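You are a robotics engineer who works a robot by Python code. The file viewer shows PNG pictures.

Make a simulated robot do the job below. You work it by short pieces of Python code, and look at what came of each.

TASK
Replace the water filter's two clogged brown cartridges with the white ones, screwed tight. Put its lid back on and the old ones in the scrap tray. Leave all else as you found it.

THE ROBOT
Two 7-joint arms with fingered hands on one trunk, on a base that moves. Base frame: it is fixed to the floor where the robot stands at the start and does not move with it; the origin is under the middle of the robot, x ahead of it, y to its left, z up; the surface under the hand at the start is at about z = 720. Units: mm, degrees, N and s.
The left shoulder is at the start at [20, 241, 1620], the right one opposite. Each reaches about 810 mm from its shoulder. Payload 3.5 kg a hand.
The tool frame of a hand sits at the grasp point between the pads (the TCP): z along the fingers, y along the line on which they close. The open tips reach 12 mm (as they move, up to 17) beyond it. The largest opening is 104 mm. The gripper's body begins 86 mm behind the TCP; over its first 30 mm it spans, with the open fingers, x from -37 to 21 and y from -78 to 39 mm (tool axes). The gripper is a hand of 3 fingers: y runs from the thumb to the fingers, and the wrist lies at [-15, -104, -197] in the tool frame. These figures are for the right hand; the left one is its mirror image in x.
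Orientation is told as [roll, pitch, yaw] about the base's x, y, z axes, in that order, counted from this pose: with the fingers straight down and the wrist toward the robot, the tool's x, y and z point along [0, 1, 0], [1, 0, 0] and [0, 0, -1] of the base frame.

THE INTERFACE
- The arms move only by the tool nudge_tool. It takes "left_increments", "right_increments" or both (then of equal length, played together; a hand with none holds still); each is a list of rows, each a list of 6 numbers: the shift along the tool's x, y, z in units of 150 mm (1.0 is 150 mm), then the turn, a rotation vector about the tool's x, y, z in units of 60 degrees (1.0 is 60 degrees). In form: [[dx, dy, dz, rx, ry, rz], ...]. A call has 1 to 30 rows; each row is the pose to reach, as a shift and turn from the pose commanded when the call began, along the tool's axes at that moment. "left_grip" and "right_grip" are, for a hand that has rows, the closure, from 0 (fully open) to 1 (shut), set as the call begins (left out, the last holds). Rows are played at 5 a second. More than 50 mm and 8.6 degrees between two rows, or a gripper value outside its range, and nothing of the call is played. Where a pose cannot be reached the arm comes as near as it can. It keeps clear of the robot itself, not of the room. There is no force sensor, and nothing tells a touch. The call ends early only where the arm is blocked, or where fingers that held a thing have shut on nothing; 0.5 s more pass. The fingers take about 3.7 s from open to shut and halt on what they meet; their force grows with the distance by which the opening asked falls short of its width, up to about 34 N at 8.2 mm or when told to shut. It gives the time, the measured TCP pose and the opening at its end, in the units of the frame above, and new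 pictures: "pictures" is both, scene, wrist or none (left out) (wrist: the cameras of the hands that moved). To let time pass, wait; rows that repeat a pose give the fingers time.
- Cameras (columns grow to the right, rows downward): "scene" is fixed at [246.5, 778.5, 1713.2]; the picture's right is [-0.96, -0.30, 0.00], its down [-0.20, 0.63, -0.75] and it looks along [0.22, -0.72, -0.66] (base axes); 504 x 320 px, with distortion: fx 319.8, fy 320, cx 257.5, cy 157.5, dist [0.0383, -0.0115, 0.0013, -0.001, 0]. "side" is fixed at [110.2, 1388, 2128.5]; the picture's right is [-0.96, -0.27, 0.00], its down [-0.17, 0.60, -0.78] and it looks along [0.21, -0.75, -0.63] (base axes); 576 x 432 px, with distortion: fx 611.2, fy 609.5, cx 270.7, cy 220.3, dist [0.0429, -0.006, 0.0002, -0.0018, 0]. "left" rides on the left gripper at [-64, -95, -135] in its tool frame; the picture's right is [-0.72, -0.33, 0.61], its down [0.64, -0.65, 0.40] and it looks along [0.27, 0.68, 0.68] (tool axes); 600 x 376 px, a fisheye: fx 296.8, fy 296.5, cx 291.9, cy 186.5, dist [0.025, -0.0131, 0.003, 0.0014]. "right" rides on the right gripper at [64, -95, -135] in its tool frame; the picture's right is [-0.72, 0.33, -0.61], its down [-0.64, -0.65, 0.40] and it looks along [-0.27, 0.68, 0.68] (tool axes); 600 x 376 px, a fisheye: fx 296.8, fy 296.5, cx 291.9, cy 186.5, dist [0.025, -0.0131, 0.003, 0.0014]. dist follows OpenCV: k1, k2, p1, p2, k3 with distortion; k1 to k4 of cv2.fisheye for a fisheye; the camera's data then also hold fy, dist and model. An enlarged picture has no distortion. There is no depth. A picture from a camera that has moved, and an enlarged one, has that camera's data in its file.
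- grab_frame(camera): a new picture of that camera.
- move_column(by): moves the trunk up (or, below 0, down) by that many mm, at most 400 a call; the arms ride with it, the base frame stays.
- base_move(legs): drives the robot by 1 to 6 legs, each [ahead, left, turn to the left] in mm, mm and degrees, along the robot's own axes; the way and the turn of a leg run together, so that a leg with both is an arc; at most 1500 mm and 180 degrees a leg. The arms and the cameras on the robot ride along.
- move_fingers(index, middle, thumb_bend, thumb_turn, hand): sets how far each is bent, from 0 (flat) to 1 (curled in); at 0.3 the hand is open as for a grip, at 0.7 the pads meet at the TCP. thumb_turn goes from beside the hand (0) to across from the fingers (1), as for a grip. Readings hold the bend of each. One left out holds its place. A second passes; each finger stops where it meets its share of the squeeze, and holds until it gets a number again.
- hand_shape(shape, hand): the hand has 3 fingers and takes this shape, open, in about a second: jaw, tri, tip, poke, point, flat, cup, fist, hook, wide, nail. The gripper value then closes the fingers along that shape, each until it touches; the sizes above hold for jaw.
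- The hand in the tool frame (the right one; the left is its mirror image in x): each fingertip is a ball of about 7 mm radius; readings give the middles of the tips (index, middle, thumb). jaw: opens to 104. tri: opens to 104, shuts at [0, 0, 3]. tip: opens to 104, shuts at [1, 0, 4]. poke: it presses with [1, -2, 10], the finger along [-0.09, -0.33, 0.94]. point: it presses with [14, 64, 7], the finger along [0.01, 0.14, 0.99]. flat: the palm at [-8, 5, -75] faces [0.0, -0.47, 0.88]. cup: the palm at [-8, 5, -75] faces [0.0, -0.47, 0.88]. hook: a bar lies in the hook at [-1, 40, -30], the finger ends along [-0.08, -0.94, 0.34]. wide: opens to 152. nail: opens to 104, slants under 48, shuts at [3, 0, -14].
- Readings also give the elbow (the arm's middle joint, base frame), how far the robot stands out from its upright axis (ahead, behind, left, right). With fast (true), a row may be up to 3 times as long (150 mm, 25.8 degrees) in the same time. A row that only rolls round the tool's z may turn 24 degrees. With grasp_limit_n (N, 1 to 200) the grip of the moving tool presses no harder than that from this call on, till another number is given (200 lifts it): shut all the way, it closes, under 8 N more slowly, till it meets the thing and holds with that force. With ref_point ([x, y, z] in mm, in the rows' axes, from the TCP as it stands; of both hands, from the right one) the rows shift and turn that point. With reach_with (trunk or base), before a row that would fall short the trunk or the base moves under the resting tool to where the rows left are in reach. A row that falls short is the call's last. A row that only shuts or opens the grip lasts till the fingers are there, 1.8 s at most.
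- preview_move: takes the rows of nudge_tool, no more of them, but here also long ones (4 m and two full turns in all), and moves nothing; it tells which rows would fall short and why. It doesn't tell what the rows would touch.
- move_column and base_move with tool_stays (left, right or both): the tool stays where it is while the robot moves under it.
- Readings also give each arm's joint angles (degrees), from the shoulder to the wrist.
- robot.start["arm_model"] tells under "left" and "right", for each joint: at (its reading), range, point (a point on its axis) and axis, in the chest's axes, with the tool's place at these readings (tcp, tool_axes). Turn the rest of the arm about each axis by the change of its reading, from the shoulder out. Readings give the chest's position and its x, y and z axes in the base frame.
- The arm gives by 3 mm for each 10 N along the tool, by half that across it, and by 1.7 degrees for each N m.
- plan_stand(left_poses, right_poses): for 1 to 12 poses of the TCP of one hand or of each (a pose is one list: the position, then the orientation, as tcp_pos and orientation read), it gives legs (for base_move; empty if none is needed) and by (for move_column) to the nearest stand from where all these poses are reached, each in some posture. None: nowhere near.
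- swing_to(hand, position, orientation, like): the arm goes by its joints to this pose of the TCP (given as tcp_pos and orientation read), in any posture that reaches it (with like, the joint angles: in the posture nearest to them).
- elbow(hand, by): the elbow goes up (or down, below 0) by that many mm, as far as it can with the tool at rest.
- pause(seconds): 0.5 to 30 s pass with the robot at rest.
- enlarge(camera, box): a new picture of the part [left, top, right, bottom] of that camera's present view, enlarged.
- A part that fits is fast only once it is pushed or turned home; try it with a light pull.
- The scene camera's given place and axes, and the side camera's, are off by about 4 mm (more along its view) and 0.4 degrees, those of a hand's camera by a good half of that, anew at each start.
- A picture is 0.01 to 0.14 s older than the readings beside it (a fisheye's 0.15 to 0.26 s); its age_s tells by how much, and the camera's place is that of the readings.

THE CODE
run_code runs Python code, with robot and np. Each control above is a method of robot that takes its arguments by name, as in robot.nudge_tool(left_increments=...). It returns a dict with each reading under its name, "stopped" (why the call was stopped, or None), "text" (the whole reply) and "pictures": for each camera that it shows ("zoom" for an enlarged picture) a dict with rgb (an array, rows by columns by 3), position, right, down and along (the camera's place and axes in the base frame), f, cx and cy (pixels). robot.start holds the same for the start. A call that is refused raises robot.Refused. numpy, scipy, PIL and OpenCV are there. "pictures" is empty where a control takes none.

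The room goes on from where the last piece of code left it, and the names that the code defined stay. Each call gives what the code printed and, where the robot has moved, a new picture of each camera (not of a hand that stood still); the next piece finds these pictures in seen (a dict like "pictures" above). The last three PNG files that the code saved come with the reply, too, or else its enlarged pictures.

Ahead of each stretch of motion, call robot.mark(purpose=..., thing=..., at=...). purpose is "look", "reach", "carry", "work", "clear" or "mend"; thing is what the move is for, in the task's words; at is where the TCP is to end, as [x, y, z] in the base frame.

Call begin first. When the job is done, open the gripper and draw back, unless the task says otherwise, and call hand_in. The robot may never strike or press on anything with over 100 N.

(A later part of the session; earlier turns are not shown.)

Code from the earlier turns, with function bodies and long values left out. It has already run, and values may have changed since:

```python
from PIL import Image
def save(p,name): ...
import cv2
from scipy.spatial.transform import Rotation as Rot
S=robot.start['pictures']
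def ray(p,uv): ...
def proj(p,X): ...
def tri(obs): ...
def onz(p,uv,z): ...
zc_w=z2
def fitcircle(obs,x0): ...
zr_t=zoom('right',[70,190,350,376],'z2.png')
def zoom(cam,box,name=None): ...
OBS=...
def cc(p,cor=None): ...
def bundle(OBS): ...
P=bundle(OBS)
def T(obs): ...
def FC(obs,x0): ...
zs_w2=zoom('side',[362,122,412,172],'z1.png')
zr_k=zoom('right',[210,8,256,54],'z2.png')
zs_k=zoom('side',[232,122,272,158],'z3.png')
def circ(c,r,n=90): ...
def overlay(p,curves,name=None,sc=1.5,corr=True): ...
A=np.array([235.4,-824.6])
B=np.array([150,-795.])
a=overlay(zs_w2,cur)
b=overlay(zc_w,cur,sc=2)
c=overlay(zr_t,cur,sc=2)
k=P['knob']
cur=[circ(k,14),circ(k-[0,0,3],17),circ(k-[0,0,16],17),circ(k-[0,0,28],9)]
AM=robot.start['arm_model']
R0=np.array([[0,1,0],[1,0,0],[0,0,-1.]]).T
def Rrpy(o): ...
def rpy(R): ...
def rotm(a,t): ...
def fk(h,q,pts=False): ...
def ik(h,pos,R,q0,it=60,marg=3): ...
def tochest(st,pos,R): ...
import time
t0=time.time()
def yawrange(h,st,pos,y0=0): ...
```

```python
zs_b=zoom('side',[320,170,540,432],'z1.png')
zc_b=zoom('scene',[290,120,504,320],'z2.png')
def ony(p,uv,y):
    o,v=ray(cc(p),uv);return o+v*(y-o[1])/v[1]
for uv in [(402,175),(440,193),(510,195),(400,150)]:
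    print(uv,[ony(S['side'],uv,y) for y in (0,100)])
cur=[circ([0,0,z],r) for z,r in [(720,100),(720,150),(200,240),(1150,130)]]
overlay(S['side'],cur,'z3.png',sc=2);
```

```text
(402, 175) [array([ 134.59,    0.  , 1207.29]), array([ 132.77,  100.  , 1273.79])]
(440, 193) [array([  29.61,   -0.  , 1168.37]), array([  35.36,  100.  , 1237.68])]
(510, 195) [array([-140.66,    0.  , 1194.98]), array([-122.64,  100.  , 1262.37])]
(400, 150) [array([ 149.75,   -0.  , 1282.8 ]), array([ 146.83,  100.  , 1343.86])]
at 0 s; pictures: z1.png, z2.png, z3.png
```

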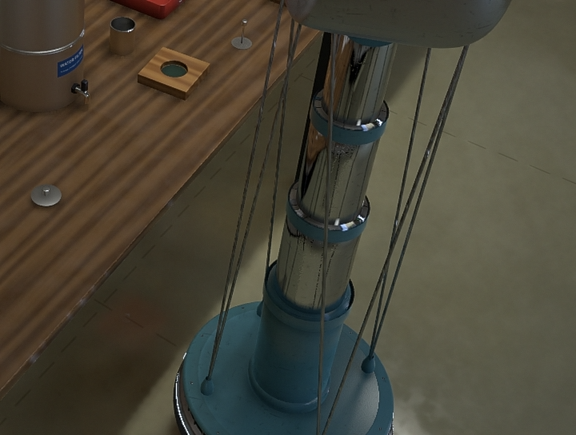

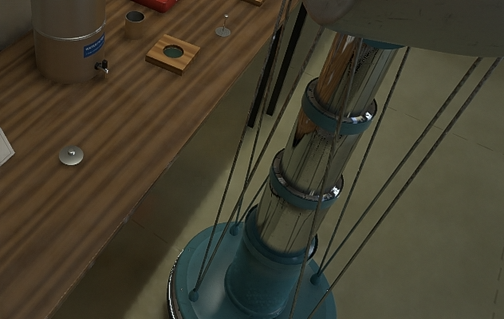

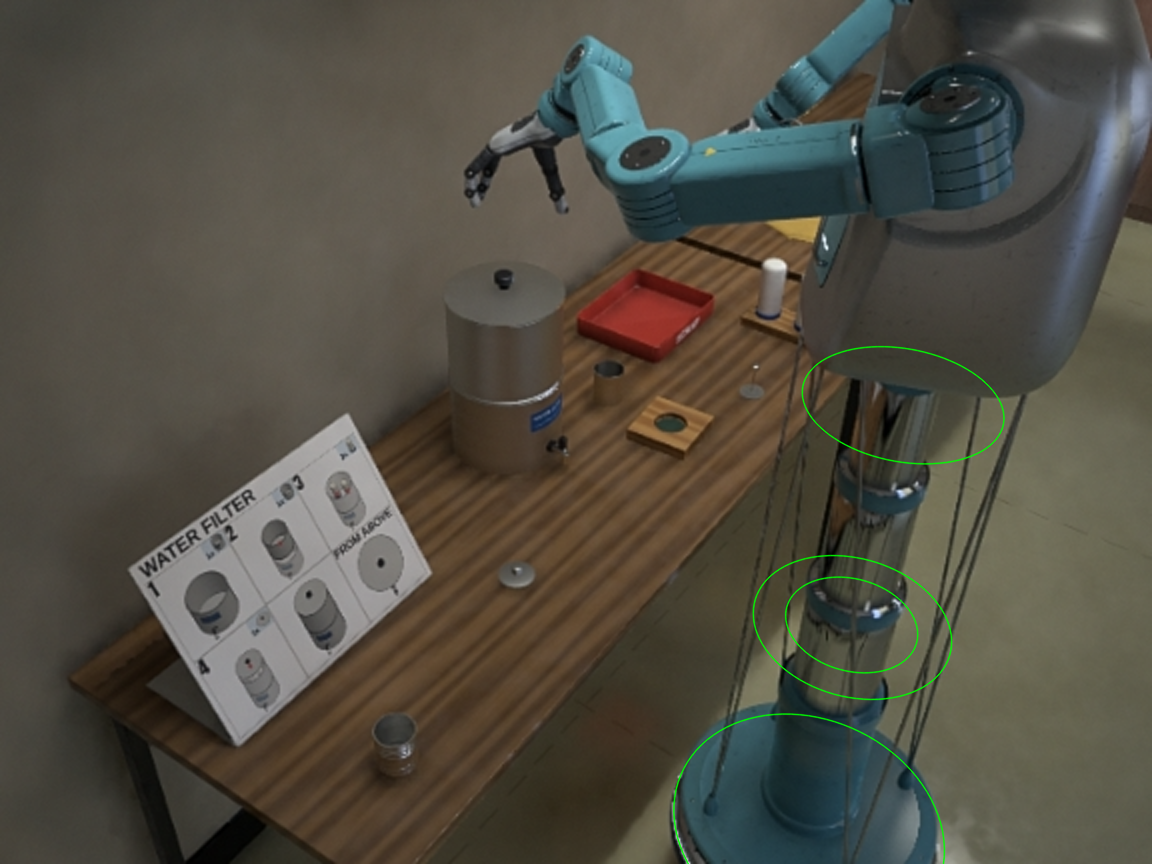

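```python
def wd(h,st,pos,o):
    R=Rrpy(o);w=np.array(pos)+R@np.array([-15 if h=='right' else 15,-104.4,-197.3])
    p,_=tochest(st,w,R);return np.linalg.norm(p-[20,-240.5 if h=='right' else 240.5,0])
for y in (-60,-100,-140,-180):
  for hd in (-10,0,10,20):
    x=(95+.342*y)/.94;st=(x,y,hd,1290)
    r=[yawrange('right',st,c,int(y*-0.1)) for c in ([661,-251,985],[627,-333,985])]
    print(np.round(st),[(a[0][0],a[1][0]) if a else None for a in r],
      'knob %d rim %d lid %d | tray %d %d wA %d wB %d'%(wd('left',st,[644,-292,1068],[0,0,-40]),wd('left',st,[600,-205,1025],[0,-30,-60]),wd('left',st,[470,-110,755],[0,0,-40]),
      wd('right',st,[460,-720,755],[0,-60,-40]),wd('right',st,[460,-720,840],[0,0,-40]),wd('right',st,[235,-824,835],[0,0,-50]),wd('right',st,[153,-794,835],[0,0,-50])))
```

```text
[  79.  -60.  -10. 1290.] [(-64, 56), (-94, 66)] knob 581 rim 455 lid 472 | tray 640 542 wA 530 wB 495
[  79.  -60.    0. 1290.] [(-84, 86), (-114, 96)] knob 617 rim 493 lid 499 | tray 626 519 wA 524 wB 496
[  79.  -60.   10. 1290.] [(-114, 106), (-144, 126)] knob 649 rim 529 lid 525 | tray 619 504 wA 527 wB 505
[  79.  -60.   20. 1290.] [(-144, 136), (-124, 186)] knob 678 rim 562 lid 550 | tray 618 498 wA 540 wB 524
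[  65. -100.  -10. 1290.] [(-50, 50), (-80, 70)] knob 566 rim 450 lid 464 | tray 628 525 wA 500 wB 463
[  65. -100.    0. 1290.] [(-70, 80), (-100, 90)] knob 604 rim 489 lid 492 | tray 613 500 wA 492 wB 461
[  65. -100.   10. 1290.] [(-100, 100), (-130, 120)] knob 638 rim 527 lid 520 | tray 604 482 wA 493 wB 470
[  65. -100.   20. 1290.] [(-130, 120), (-120, 180)] knob 669 rim 562 lid 547 | tray 602 474 wA 505 wB 488
[  50. -140.  -10. 1290.] [(-36, 44), (-66, 64)] knob 555 rim 450 lid 461 | tray 619 511 wA 471 wB 431
[  50. -140.    0. 1290.] [(-56, 64), (-86, 84)] knob 593 rim 490 lid 489 | tray 603 484 wA 461 wB 429
[  50. -140.   10. 1290.] [(-86, 94), (-116, 104)] knob 629 rim 529 lid 519 | tray 593 464 wA 461 wB 436
[  50. -140.   20. 1290.] [(-106, 114), (-146, 144)] knob 662 rim 565 lid 547 | tray 588 452 wA 471 wB 452
[  36. -180.  -10. 1290.] [(-12, 28), (-52, 58)] knob 546 rim 454 lid 461 | tray 613 500 wA 444 wB 402
[  36. -180.    0. 1290.] [(-42, 58), (-72, 78)] knob 586 rim 494 lid 490 | tray 596 471 wA 433 wB 398
[  36. -180.   10. 1290.] [(-62, 78), (-102, 98)] knob 623 rim 534 lid 521 | tray 584 448 wA 430 wB 403
[  36. -180.   20. 1290.] [(-92, 98), (-132, 128)] knob 658 rim 572 lid 551 | tray 577 434 wA 438 wB 419
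at 0 s; pictures: none, as the robot has not moved
```

```python
from scipy.spatial.transform import Slerp
ST=dict(robot.start);CMD={}
def meas(h): return np.array(ST[h+'_tcp_pos'],float),Rrpy(ST[h+'_orientation'])
def sync(*hs):
    for h in hs or ('left','right'): CMD[h]=meas(h)
def upd(r,hs=('right',)):
    ST.update(r)
    print('t',r.get('time_s'),'stopped:',r['stopped'],'chest',r.get('chest position'))
    for h in hs: print(' ',h,r[h+'_tcp_pos'],r[h+'_orientation'],'open',r[h+'_opening'],'q',r[h+'_joint angles'],'elb',r[h+'_elbow'])
    return r
robot.mark(purpose='reach',thing="the water filter's lid",at=[432,-504,1172])
r=upd(robot.base_move(legs=[[76,-63,5]]),('left','right'));print(r['robot x, y, heading'])
if not r['stopped']:
    r=upd(robot.move_column(by=-340,tool_stays='right'),('left','right'));print(r['text'])
sync()
```

```text
t 1.8 stopped: None chest [76.4, -58.9, 1620.0]
  left [618.9, -59.3, 1347.4] [0.0, -0.1, 5.0] open 103.8 q [71.5, 0.6, -78.0, 71.8, -145.8, 81.2, -110.3] elb [367.2, 183.0, 1529.6]
  right [428.2, -504.5, 1173.6] [-0.1, 0.0, 4.9] open 103.7 q [-30.9, 85.0, -18.4, 105.0, 12.4, -17.2, 73.4] elb [151.1, -596.8, 1575.3]
[78.2, -58.4, 4.8]
t 7.3 stopped: None chest [106.2, -57.7, 1280.0]
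  left [622.0, -60.7, 1006.9] [0.0, -0.1, 5.0] open 103.8 q [89.0, 3.1, -97.4, 80.0, -131.3, 75.7, -94.8] elb [403.8, 197.8, 1247.8]
  right [429.7, -503.7, 1172.3] [-0.1, 0.1, 4.9] open 103.7 q [26.8, 146.7, -46.7, 127.4, -30.7, 20.8, 154.7] elb [86.0, -482.5, 1508.1]
time_s: 7.3
left_tcp_pos: [622.0, -60.7, 1006.9]
left_orientation: [0.0, -0.1, 5.0]
left_opening: 103.8
left_shape: jaw
left_bend: [0.3, 0.3, 0.3, 0.97]
left_fingertips: [[-6.2, 57.5, 2.6], [10.1, 58.6, 4.0], [0.6, -59.6, 2.2]]
left_joint angles: [89.0, 3.1, -97.4, 80.0, -131.3, 75.7, -94.8]
left_elbow: [403.8, 197.8, 1247.8]
right_tcp_pos: [429.7, -503.7, 1172.3]
right_orientation: [-0.1, 0.1, 4.9]
right_opening: 103.7
right_shape: jaw
right_bend: [0.3, 0.3, 0.3, 0.97]
right_fingertips: [[6.6, 57.8, 2.3], [-11.0, 59.3, 3.7], [-0.2, -58.7, 1.6]]
right_joint angles: [26.8, 146.7, -46.7, 127.4, -30.7, 20.8, 154.7]
right_elbow: [86.0, -482.5, 1508.1]
trunk travel left (down, up): [-374.0, 380.0]
robot x, y, heading: [78.4, -58.5, 4.8]
stands out: [616.0, 240.0, 300.0, 537.0]
chest position: [106.2, -57.7, 1280.0]
chest axes: [[0.9934, 0.0861, -0.0756], [-0.0864, 0.9963, 0.0001], [0.0753, 0.0064, 0.9971]]
at 7 s; pictures: scene, right, left, side
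```

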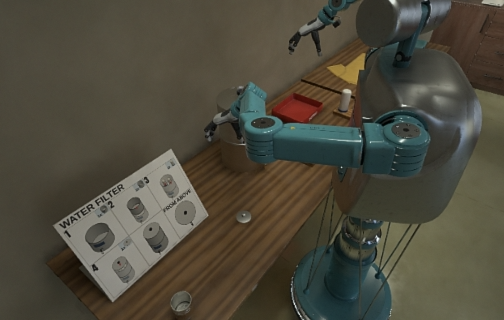

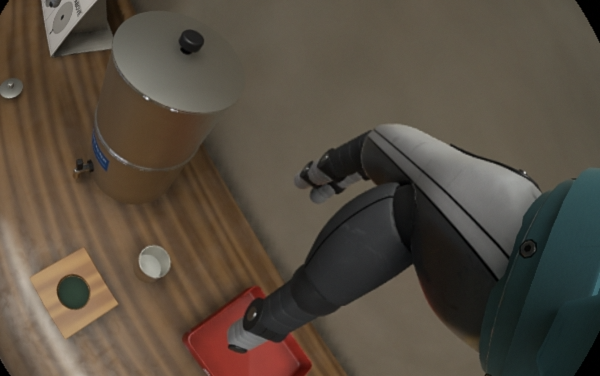

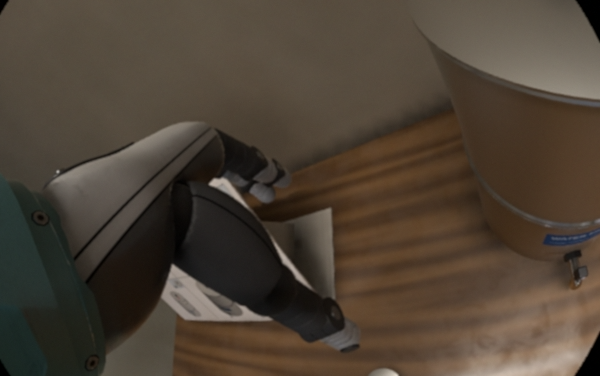

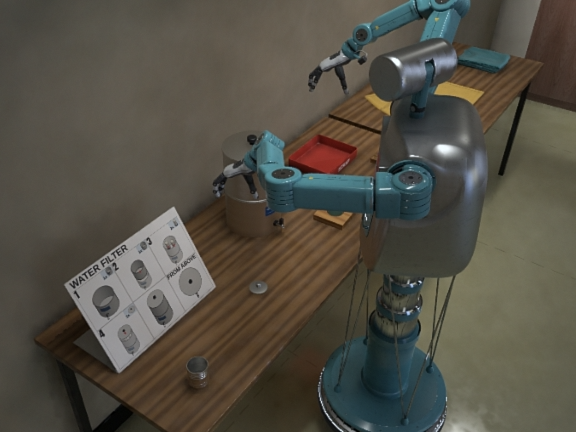

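```python
def asR(o): return o if np.shape(o)==(3,3) else Rrpy(o)
def path(start,wps,v=38,w=7.5,blend=40,ramp=2.0,n=None):
    """poses along waypoints, corners rounded, eased ends"""
    Ps=[np.array(start[0],float)]+[np.array(a,float) for a,b in wps];Rs=[start[1]]+[asR(b) for a,b in wps]
    rots=Rot.from_matrix(np.array(Rs))
    d=[max(np.linalg.norm(Ps[i+1]-Ps[i])/v,np.degrees((rots[i].inv()*rots[i+1]).magnitude())/w,1e-3) for i in range(len(wps))]
    s=np.concatenate([[0],np.cumsum(d)]);L=s[-1];sl=Slerp(s,rots);Ps=np.array(Ps)
    N=n or int(np.ceil(L+ramp))
    vel=np.array([min(1,(i+1)/(ramp+1),(N-i)/(ramp+1)) for i in range(N)]);u=np.cumsum(vel)/vel.sum()*L
    out=[]
    for x in u:
        x=min(x,L);b=min(blend/v,x,L-x);xs=np.clip(np.linspace(x-b,x+b,15),0,L)
        p=np.array([np.interp(xs,s,Ps[:,k]).mean() for k in range(3)]);out.append((p,sl(xs).mean().as_matrix()))
    return out
def rows(start,poses):
    p0,Rc=start
    return [[float(a) for a in np.concatenate([Rc.T@(p-p0)/150,np.degrees(Rot.from_matrix(Rc.T@R).as_rotvec())/60])] for p,R in poses]
def play(right=None,left=None,rg=None,lg=None,show=None,**kw):
    hs=[h for h,x in (('left',left),('right',right)) if x];PS={'left':left,'right':right}
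    N=max(len(PS[h]) for h in hs)
    for h in hs: PS[h]=list(PS[h])+[PS[h][-1]]*(N-len(PS[h]))
    for i in range(0,N,30):
        a=dict(kw)
        for h in hs: a[h+'_increments']=rows(CMD[h],PS[h][i:i+30])
        if i==0:
            if rg is not None:a['right_grip']=float(rg)
            if lg is not None:a['left_grip']=float(lg)
        r=robot.nudge_tool(**a)
        for h in hs: CMD[h]=PS[h][i:i+30][-1]
        if r['stopped']: break
    upd(r,hs)
    for h in hs:
        p,R=meas(h);e=p-CMD[h][0];er=np.degrees(Rot.from_matrix(R@CMD[h][1].T).as_rotvec());print('   err',h,e,er)
    if r['stopped']: print(r['text']);sync(*hs);raise RuntimeError('stopped')
    return r
def prev(h,poses,start=None):
    r=robot.preview_move(**{h+'_increments':rows(start or CMD[h],poses)});print(r['text']);return r
def W(*wps): return [(np.array(a,float),asR(b)) for a,b in wps]
def G(mm): return float(np.clip(1-mm/104,0,1))
zr_k2=zoom('right',[168,18,214,64])
k=np.array([644.5,-292,1075.5]);cur=[circ(k,14),circ(k-[0,0,3],17),circ(k-[0,0,14],17),circ(k-[0,0,26],9)]
overlay(zr_k2,cur,'z1.png',sc=1)
prev('right',W(([625,-310,1150],[0,0,5]),([644,-292,1068],[0,0,5]),([644,-292,1130],[0,0,5]),([440,-130,1130],[0,0,30]),([420,-110,760],[0,0,30])))
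prev('left',W(([450,230,1020],[0,0,5])))
```

```text
right hand would fall short: row 1, 2, 3, 4, 5 (row 1: joint 2, 7 at its end (1 is at the shoulder); short by 197.0 mm and 1.0 degrees; another posture of the arm reaches the last pose; with reach_with the robot looks for a place from which the rows are in reach)
right fingertips at the last pose, as now bent (base frame): [[468.0, -75.0, 759.0], [477.0, -89.0, 758.0], [370.0, -139.0, 759.0]]
every row is in reach
left fingertips at the last pose, as now bent (base frame): [[507.0, 229.0, 1016.0], [507.0, 246.0, 1015.0], [390.0, 225.0, 1018.0]]
at 7 s; pictures: scene, side, z1.png
```

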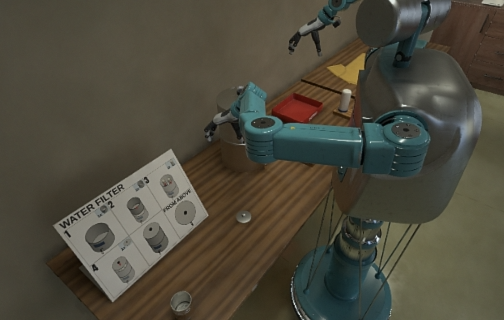

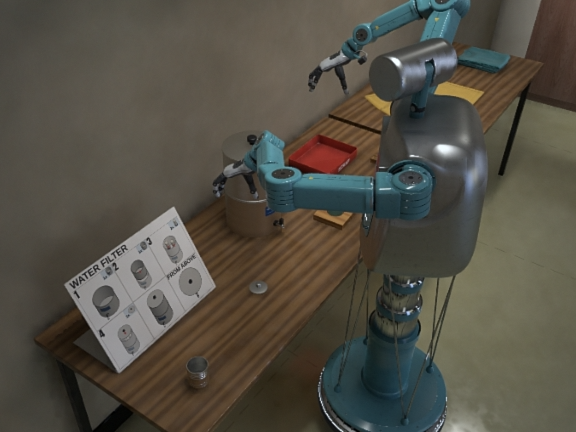

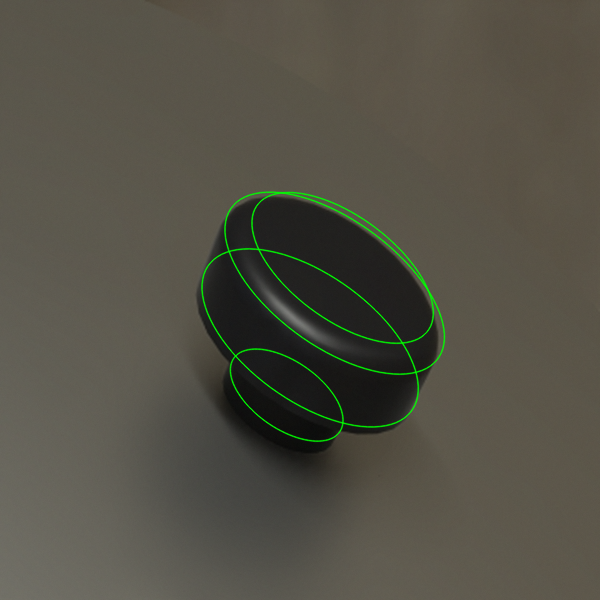

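```python
def chest(): return np.array(ST['chest position']),np.array(ST['chest axes']).T
def IK(h,pos,o,q0,it=100):
    c,Rc=chest();return ik(h,Rc.T@(np.array(pos,float)-c),Rc.T@asR(o),q0,it)
def FK(h,q):
    c,Rc=chest();p,R,PP,AX=fk(h,q,True);return Rc@p+c,Rc@R,PP@Rc.T+c
q0=np.array(ST['right_joint angles']);print(FK('right',q0)[0])
for seed in ([40,70,-10,60,0,0,0],[70,20,-30,50,30,-70,0],[90,30,-80,60,60,-50,30],[80,60,-70,70,20,-20,70],[110,40,-120,70,60,-30,60],[110,10,-140,70,140,-30,0]):
    q,ok=IK('right',[635,-300,1150],[0,0,5],seed);print(ok,np.round(q),'elbow',FK('right',q)[2][3])
    print('   ',[ (np.round(FK('right',q0+(q-q0)*t)[0]).tolist(),np.round(rpy(FK('right',q0+(q-q0)*t)[1])).tolist()) for t in (.25,.5,.75)])
prev('right',W(([520,-500,1120],[0,0,5]),([600,-430,1110],[0,0,5]),([644,-292,1110],[0,0,5]),([644,-292,1068],[0,0,5])))
prev('right',W(([520,-500,1120],[0,0,25]),([600,-430,1110],[0,0,35]),([644,-292,1110],[0,0,35]),([644,-292,1068],[0,0,35])))
```

```text
[ 430.79 -504.1  1172.48]
True [  59.   39.  -24.  107.   44. -104.   30.] elbow [ 373.58 -457.34 1159.19]
    [([588.0, -480.0, 1240.0], [0.0, -40.0, 7.0]), ([666.0, -504.0, 1267.0], [9.0, -52.0, -19.0]), ([688.0, -454.0, 1198.0], [7.0, -31.0, -24.0])]
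True [  56.   34.  -18.  107.   39. -108.   25.] elbow [ 377.65 -438.64 1144.05]
    [([594.0, -474.0, 1244.0], [-2.0, -41.0, 10.0]), ([671.0, -499.0, 1278.0], [7.0, -55.0, -17.0]), ([691.0, -455.0, 1206.0], [6.0, -33.0, -25.0])]
True [ 95.  59. -78. 107.  67. -77.  48.] elbow [ 345.7  -524.01 1287.52]
    [([545.0, -518.0, 1213.0], [14.0, -32.0, -7.0]), ([623.0, -527.0, 1200.0], [25.0, -36.0, -27.0]), ([667.0, -439.0, 1154.0], [17.0, -21.0, -22.0])]
True [101.  60. -86. 107.  69. -74.  50.] elbow [ 343.05 -525.27 1301.93]
    [([540.0, -521.0, 1209.0], [15.0, -32.0, -9.0]), ([619.0, -524.0, 1191.0], [27.0, -34.0, -28.0]), ([666.0, -431.0, 1149.0], [19.0, -20.0, -21.0])]
True [ 130.   56. -123.  107.   78.  -58.   55.] elbow [ 330.6  -516.16 1375.34]
    [([522.0, -519.0, 1183.0], [25.0, -27.0, -14.0]), ([610.0, -481.0, 1149.0], [38.0, -25.0, -28.0]), ([660.0, -366.0, 1125.0], [27.0, -15.0, -15.0])]
True [ 144.   47. -144.  107.   85.  -45.   57.] elbow [ 323.06 -491.65 1427.81]
    [([514.0, -502.0, 1162.0], [31.0, -23.0, -15.0]), ([608.0, -421.0, 1125.0], [46.0, -19.0, -22.0]), ([649.0, -301.0, 1111.0], [31.0, -11.0, -7.0])]
right hand would fall short: row 3, 4 (row 3: joint 2, 7 at its end (1 is at the shoulder); short by 142.0 mm and 0.0 degrees; another posture of the arm reaches the last pose; with reach_with the robot looks for a place from which the rows are in reach)
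right fingertips at the last pose, as now bent (base frame): [[702.0, -281.0, 1067.0], [704.0, -297.0, 1065.0], [586.0, -297.0, 1067.0]]
every row is in reach
right fingertips at the last pose, as now bent (base frame): [[689.0, -253.0, 1067.0], [699.0, -267.0, 1066.0], [596.0, -326.0, 1067.0]]
at 7 s; pictures: scene, side
```

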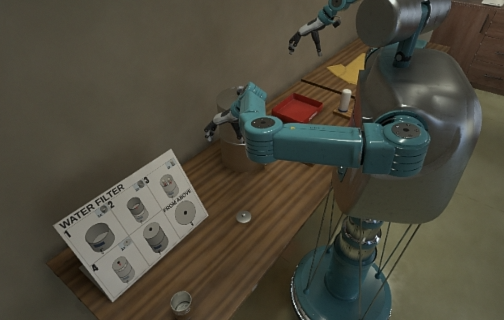

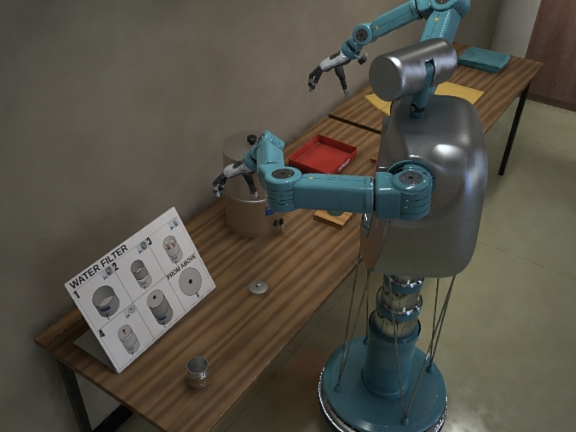

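```python
q,ok=IK('right',[642,-293,1140],[0,0,20],[95,59,-78,107,67,-77,48]);print(q,ok)
robot.mark(purpose='reach',thing="the water filter's lid",at=[644,-291,1068])
r=upd(robot.swing_to(hand='right',position=[642,-293,1140],orientation=[0,0,20],like=[float(a) for a in q]));print(r['text'][:200])
sync()
def grab(cam):
    p=dict(robot.grab_frame(camera=cam)['pictures'][cam]);p['cam']=cam;return p
def zoomat(cam,X,half,name=None):
    g=grab(cam);u,v=proj(cc(g),X)[0];H,Wd=g['rgb'].shape[:2]
    u=np.clip(u,half,Wd-half);v=np.clip(v,half,H-half)
    return zoom(cam,[u-half,v-half,u+half,v+half],name)
zr_k3=zoomat('right',k,40)
k=np.array([643.5,-292,1074.5]);cur=[circ(k,14),circ(k-[0,0,3],17),circ(k-[0,0,14],17),circ(k-[0,0,26],9)]
overlay(zr_k3,cur,'z1.png',sc=1);
```

```text
[ 93.11  59.64 -77.33 102.29  74.36 -68.62  29.34] True
t 10.8 stopped: None chest [106.8, -57.1, 1280.5]
  right [641.2, -293.2, 1140.5] [0.2, 0.0, 19.9] open 103.7 q [90.9, 59.4, -74.5, 102.1, 73.7, -69.8, 29.0] elb [343.4, -525.1, 1277.0]
time_s: 10.8
left_tcp_pos: [622.0, -60.7, 1006.5]
left_orientation: [0.0, 0.0, 5.0]
left_opening: 103.8
left_shape: jaw
left_bend: [0.3, 0.3, 0.3, 0.97]
left_fingertips: [[-6.2, 57.5, 2.6], [10.1, 58.
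at 11 s; pictures: scene, right, side, z1.png
```

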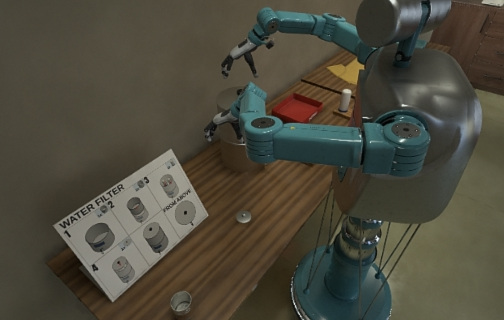

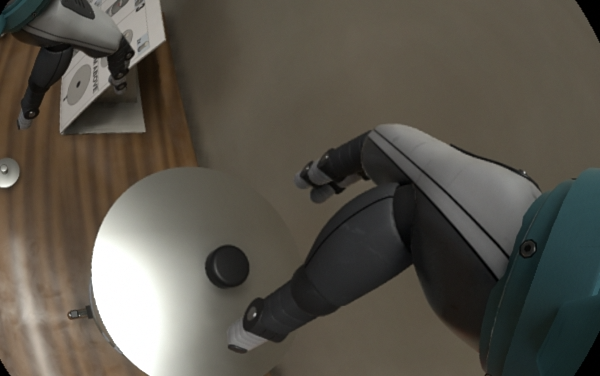

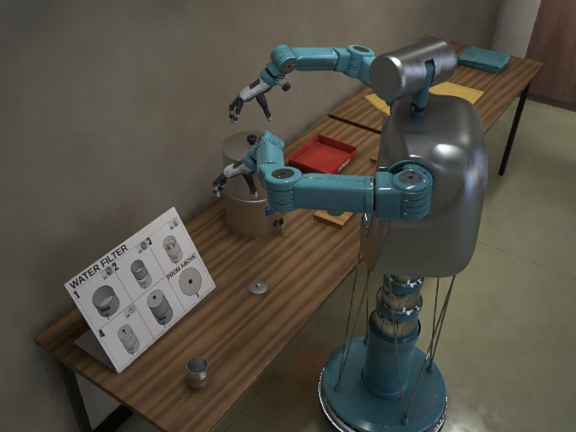

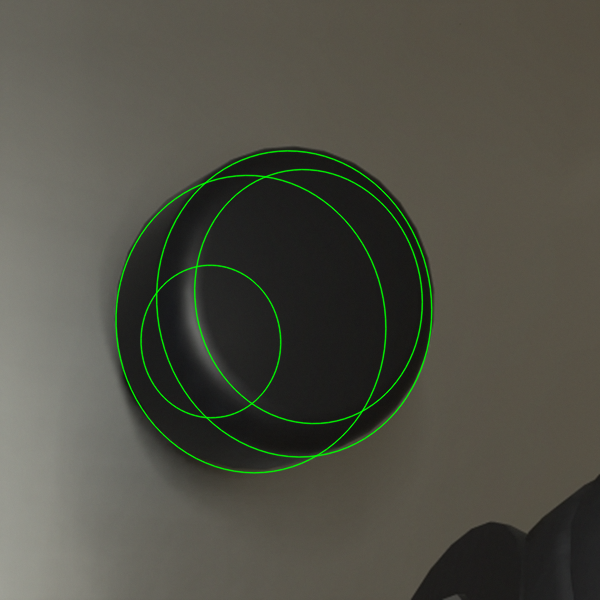

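```python
F=np.array([643.5,-292.0])
OFF=np.array([-1.5,-0.3,0])
def tcp_for(c,z,yaw,off=None):
    R=Rrpy([0,0,yaw]);return np.array([c[0],c[1],z])-R@(OFF if off is None else off),R
lidgrasp=tcp_for(F,1069,20)
robot.mark(purpose='reach',thing="the water filter's lid",at=lidgrasp[0].tolist())
L=path(CMD['left'],[([480,230,1030],[0,0,0])])
play(right=path(CMD['right'],[lidgrasp],n=len(L)),left=L,rg=G(52))
play(right=[CMD['right']],rg=1.0)
print(ST['right_fingertips'],ST['right_bend'])
z=zoomat('right',k,70,'z1.png');z=zoomat('side',k,35,'z2.png')
```

```text
t 13.5 stopped: None chest [106.2, -57.4, 1279.9]
  left [478.1, 229.8, 1030.0] [-0.1, 0.2, 0.1] open 103.8 q [96.0, 69.8, -103.4, 134.0, -132.8, 65.0, -109.5] elb [212.2, 464.9, 1273.0]
  right [643.7, -290.7, 1069.0] [-0.2, 0.0, 19.9] open 51.4 q [84.7, 59.8, -79.7, 102.9, 66.8, -60.7, 32.1] elb [345.0, -524.3, 1253.2]
   err left [-1.9 -0.2  0. ] [-0.1  0.2  0.1]
   err right [ 0.43 -0.21  0.  ] [-0.19 -0.07 -0.1 ]
t 15.9 stopped: None chest [106.0, -57.4, 1280.0]
  right [643.4, -290.9, 1069.3] [-0.2, 0.0, 19.8] open 24.2 q [84.7, 59.9, -79.7, 102.9, 66.9, -60.7, 32.1] elb [345.0, -524.3, 1253.2]
   err right [ 0.13 -0.41  0.3 ] [-0.19 -0.07 -0.2 ]
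[[5.0, 18.1, 3.8], [-11.9, 14.9, 3.1], [0.1, -24.2, 4.0]] [0.62, 0.65, 0.57, 1.0]
at 16 s; pictures: scene, right, left, side, z1.png, z2.png
```

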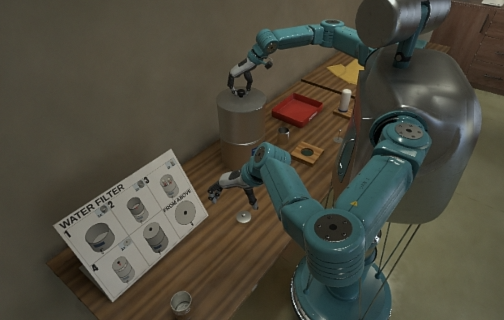

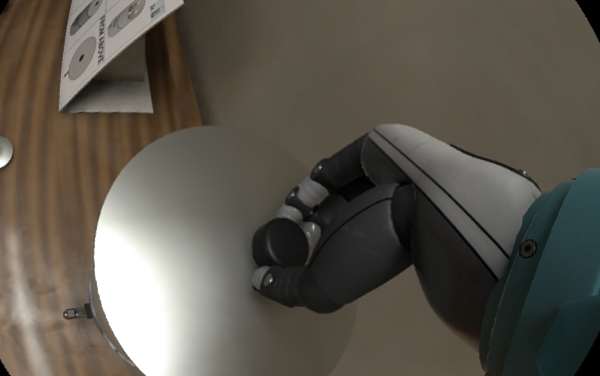

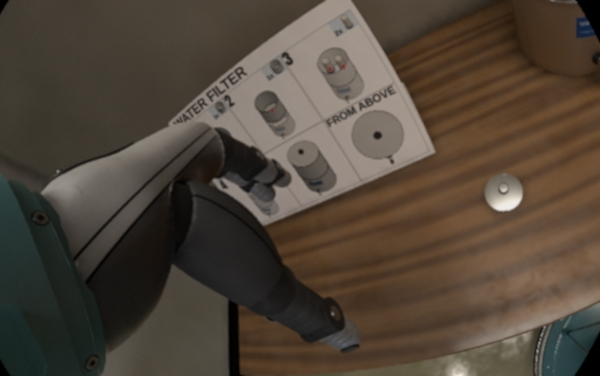

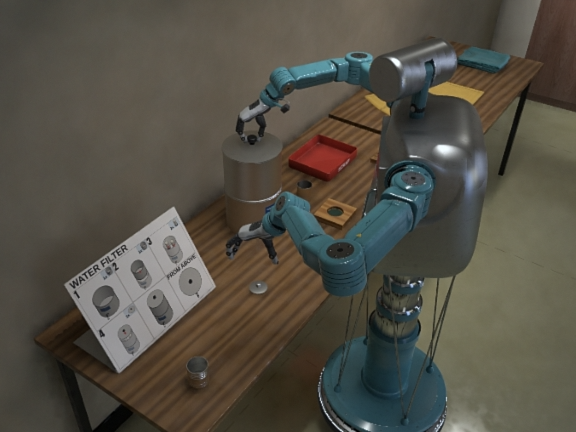

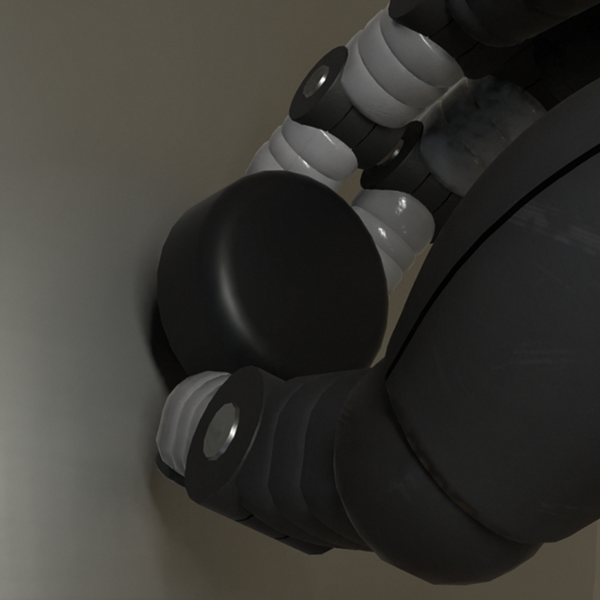

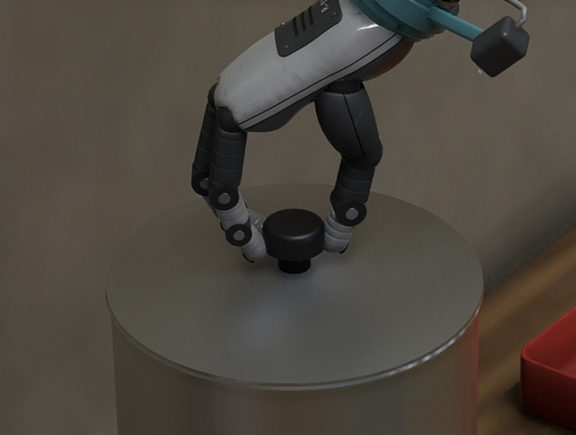

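```python
z=zoomat('right',k,50);overlay(z,cur,'z1.png',sc=1);zr_k4=z
robot.mark(purpose='carry',thing="the water filter's lid",at=[425,-110,760])
p0=CMD['right'][0]
play(right=path(CMD['right'],[(p0+[0,0,45],CMD['right'][1])],v=12))
print(ST['right_fingertips'],ST['right_bend'])
z=zoomat('right',k+[0,0,45],50);overlay(z,[c+[0,0,45] for c in cur],'z2.png',sc=1);zs_l=zoomat('side',k,45,'z3.png')
```

```text
t 17.5 stopped: None chest [106.4, -57.5, 1279.9]
  right [643.7, -291.4, 1114.1] [-0.2, 0.0, 19.9] open 20.3 q [89.0, 59.5, -76.7, 102.7, 71.2, -66.6, 30.2] elb [342.6, -525.0, 1266.9]
   err right [ 0.43 -0.91  0.1 ] [-0.19 -0.07 -0.1 ]
[[5.8, 19.5, 3.8], [-11.3, 14.3, 3.0], [1.1, -21.8, 1.8]] [0.61, 0.66, 0.57, 1.0]
at 18 s; pictures: scene, right, side, z1.png, z2.png, z3.png
```

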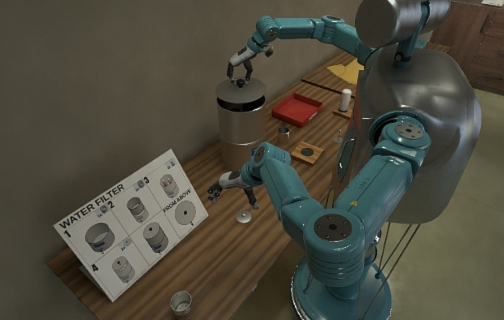

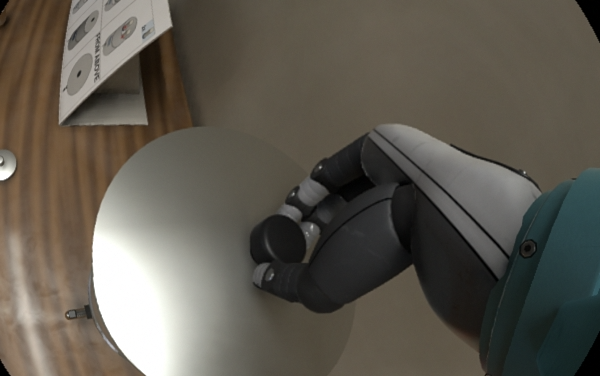

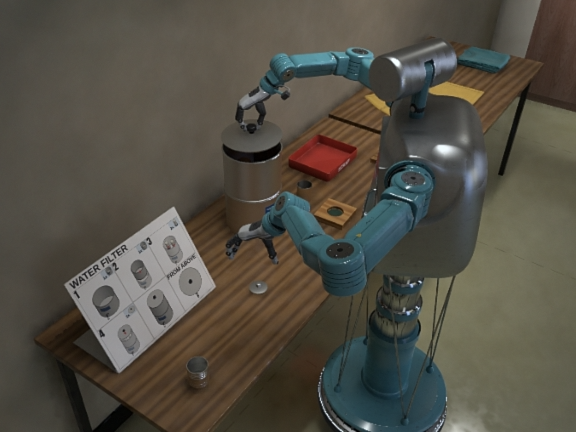

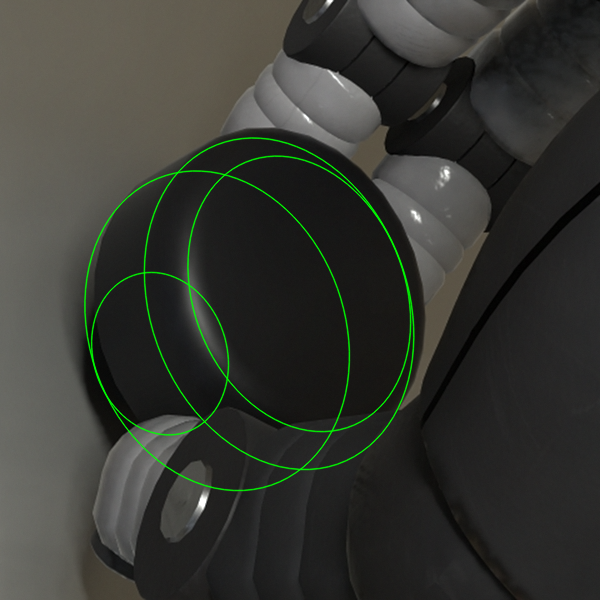

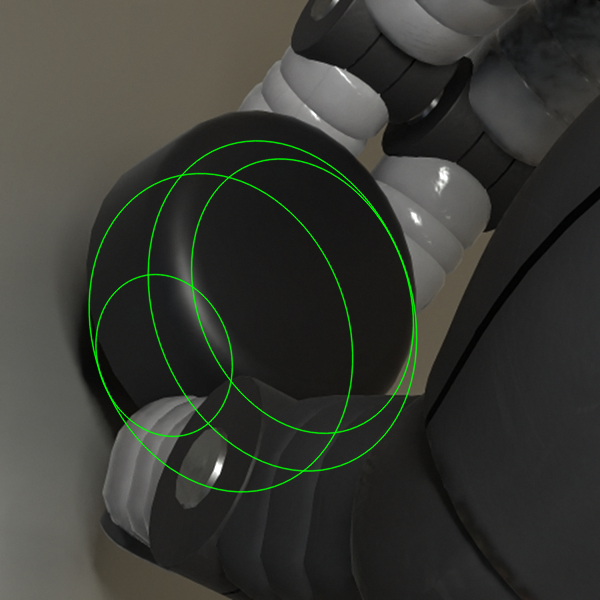

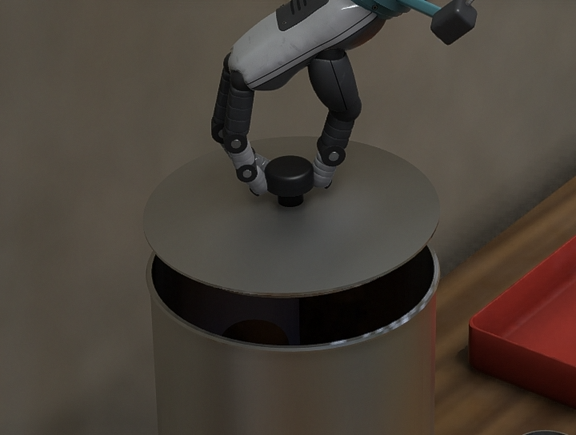

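```python
wp=W(([470,-120,1114],[0,0,30]),([430,-105,1000],[0,0,35]),([425,-105,790],[0,0,35]))
prev('right',wp)
play(right=path(CMD['right'],wp,v=32))
print(ST['right_fingertips'],ST['right_bend'])
zs_l2=zoomat('side',[425,-105,760],50,'z1.png');zl_l2=zoomat('left',[425,-105,760],80,'z2.png');zc_l2=zoomat('scene',[425,-105,760],45,'z3.png')
```

```text
every row is in reach
right fingertips at the last pose, as now bent (base frame): [[438.0, -90.0, 785.0], [444.0, -107.0, 786.0], [407.0, -118.0, 787.0]]
t 21.1 stopped: stopped in row 17 (right hand): the held thing left the tool; the commanded pose is now the measured one chest [106.3, -57.2, 1279.4]
  right [427.4, -105.1, 887.4] [-0.1, 0.3, 35.1] open 0.9 q [62.7, 40.2, -101.6, 128.2, 15.4, -67.6, 73.2] elb [367.9, -450.0, 1143.2]
   err right [ 2.4 -0.1 97.4] [-0.25  0.19  0.1 ]
time_s: 21.1
left_tcp_pos: [478.2, 229.5, 1029.6]
left_orientation: [0.0, 0.2, 0.1]
left_opening: 103.8
left_shape: jaw
left_bend: [0.3, 0.3, 0.3, 0.97]
left_fingertips: [[-6.2, 57.5, 2.6], [10.1, 58.6, 4.0], [0.6, -59.6, 2.2]]
left_joint angles: [95.8, 69.6, -103.5, 133.9, -133.0, 65.0, -109.3]
left_elbow: [207.9, 467.6, 1274.1]
right_tcp_pos: [427.4, -105.1, 887.4]
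right_orientation: [-0.1, 0.3, 35.1]
right_opening: 0.9
right_shape: jaw
right_bend: [0.68, 0.71, 0.69, 1.0]
right_fingertips: [[5.3, 10.0, 4.1], [-11.5, 4.2, 4.7], [0.2, -7.8, 2.7]]
right_joint angles: [62.7, 40.2, -101.6, 128.2, 15.4, -67.6, 73.2]
right_elbow: [367.9, -450.0, 1143.2]
right joints allow a turn about the tool's z of: [100.0, -50.0]
trunk travel left (down, up): [-375.0, 379.0]
robot x, y, heading: [78.4, -58.5, 4.8]
stands out: [500.0, 240.0, 578.0, 479.0]
chest position: [106.3, -57.2, 1279.4]
chest axes: [[0.9934, 0.0861, -0.0757], [-0.0864, 0.9963, 0.0], [0.0754, 0.0065, 0.9971]]
stopped in row 17 (right hand): the held thing left the tool; the commanded pose is now the measured one
Traceback (most recent call last):
  File "code19", line 4, in <module>
    play(right=path(CMD['right'],wp,v=32))
    ~~~~^^^^^^^^^^^^^^^^^^^^^^^^^^^^^^^^^^
  File "code14", line 35, in play
    if r['stopped']: print(r['text']);sync(*hs);raise RuntimeError('stopped')
                                                ^^^^^^^^^^^^^^^^^^^^^^^^^^^^^
RuntimeError: stopped
at 21 s; pictures: scene, right, side
```

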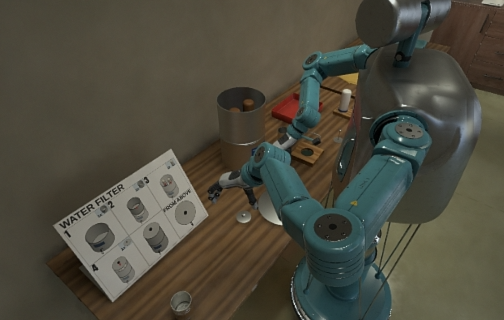

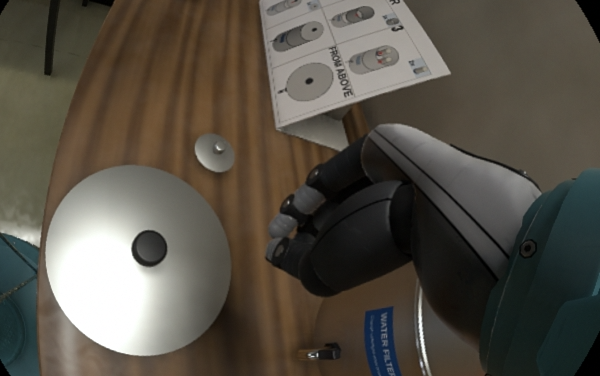

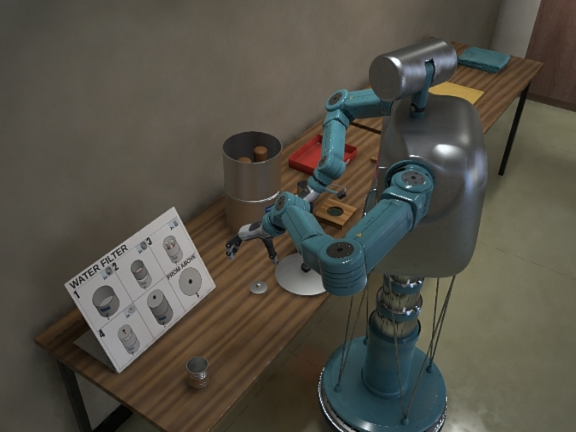

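```python
gr=grab('right')
print(onz(cc(gr),(151,247),755))
zr_l3=zoom('right',[30,120,270,370],'z1.png')
zs_l3=zoom('side',[235,240,335,310],'z2.png')
zs_o=zoom('side',[217,122,287,182]);zc_o=zoom('scene',[212,78,272,122])
Image.fromarray(np.vstack([cv2.resize(zs_o['rgb'],(864,652)),cv2.resize(zc_o['rgb'],(864,547))])).save('z3.png')
print(proj(cc(zr_l3),P['slid']),proj(cc(zs_l3),P['slid']))
```

```text
[391.52 -62.58 755.  ]
[[532.53  77.28]] [[134.67 263.46]]
at 21 s; pictures: z1.png, z2.png, z3.png
```

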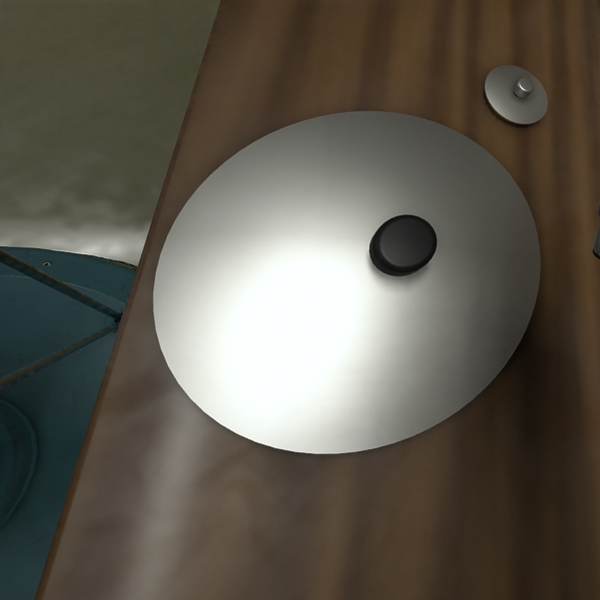

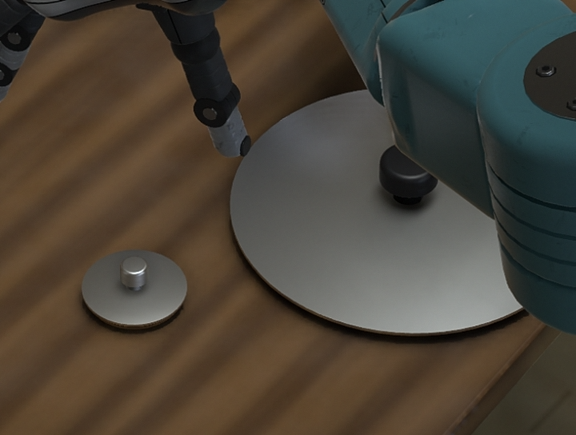

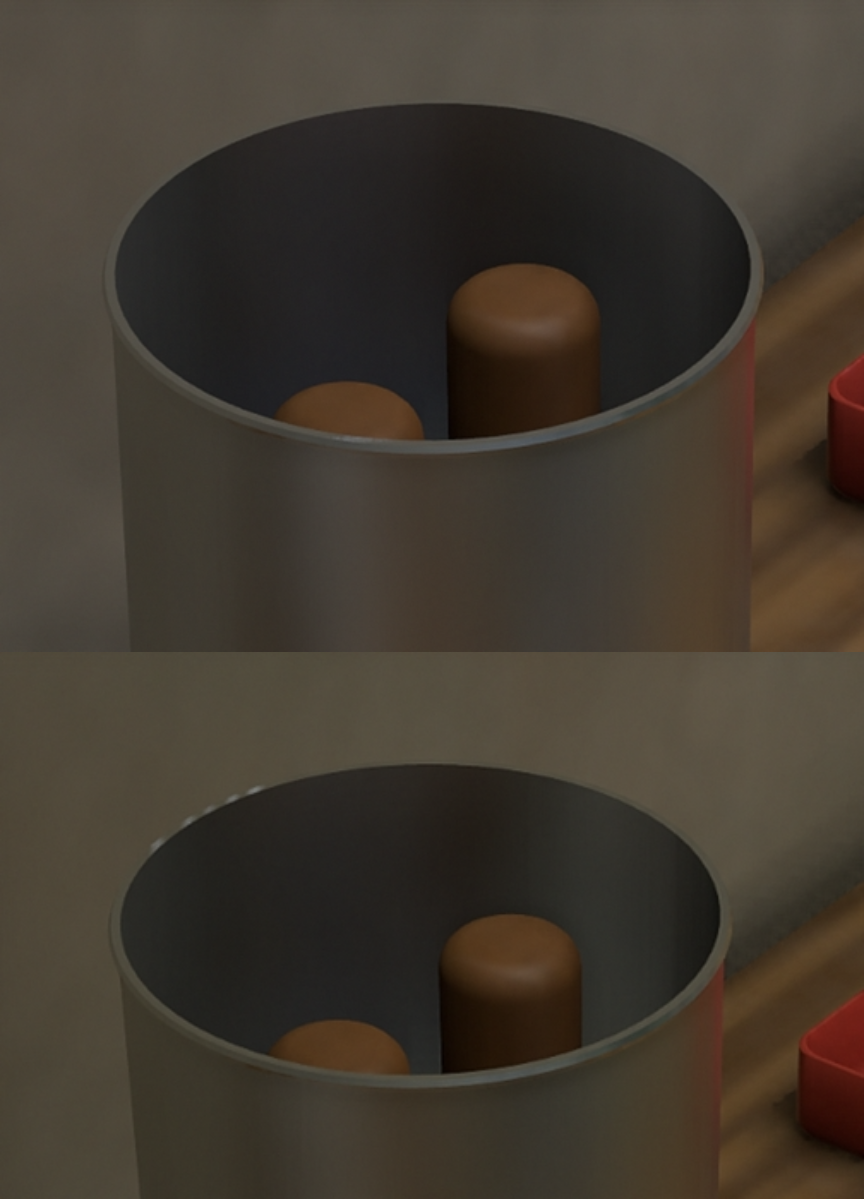

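```python
OBS['slid'].append((zr_l3,(525,85)))
OBS['knob'].append((zr_k3,(309,295)))
zr_c2=zoom('right',[255,20,465,150],'z1.png')
zr_tp=zoom('right',[285,316,365,376],'z2.png')
for z in (1000,1005,1010,1015):
    a=onz(cc(zs_o),(525/1.5,288/1.5),z);b=onz(cc(zs_o),(350/1.5,406/1.5),z);print(z,a,b,(a+b)/2)
    a=onz(cc(zc_o),(511/1.714,935/1.714-652/1.714),z);b=onz(cc(zc_o),(340/1.714,(1043-652)/1.714),z);print('  ',a,b,(a+b)/2)
overlay(zs_o,[circ([*F,1039],102),circ([*F,1039],99)],'z3.png');
```

```text
1000 [ 629.1  -344.89 1000.  ] [ 662.28 -264.34 1000.  ] [ 645.69 -304.62 1000.  ]
   [ 630.91 -345.89 1000.  ] [ 663.51 -264.3  1000.  ] [ 647.21 -305.1  1000.  ]
1005 [ 626.8  -337.22 1005.  ] [ 659.83 -257.04 1005.  ] [ 643.31 -297.13 1005.  ]
   [ 628.21 -338.01 1005.  ] [ 660.59 -256.99 1005.  ] [ 644.4 -297.5 1005. ]
1010 [ 624.5  -329.56 1010.  ] [ 657.38 -249.73 1010.  ] [ 640.94 -289.64 1010.  ]
   [ 625.52 -330.13 1010.  ] [ 657.67 -249.69 1010.  ] [ 641.59 -289.91 1010.  ]
1015 [ 622.2  -321.89 1015.  ] [ 654.94 -242.42 1015.  ] [ 638.57 -282.15 1015.  ]
   [ 622.82 -322.26 1015.  ] [ 654.75 -242.38 1015.  ] [ 638.79 -282.32 1015.  ]
at 21 s; pictures: z1.png, z2.png, z3.png
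```

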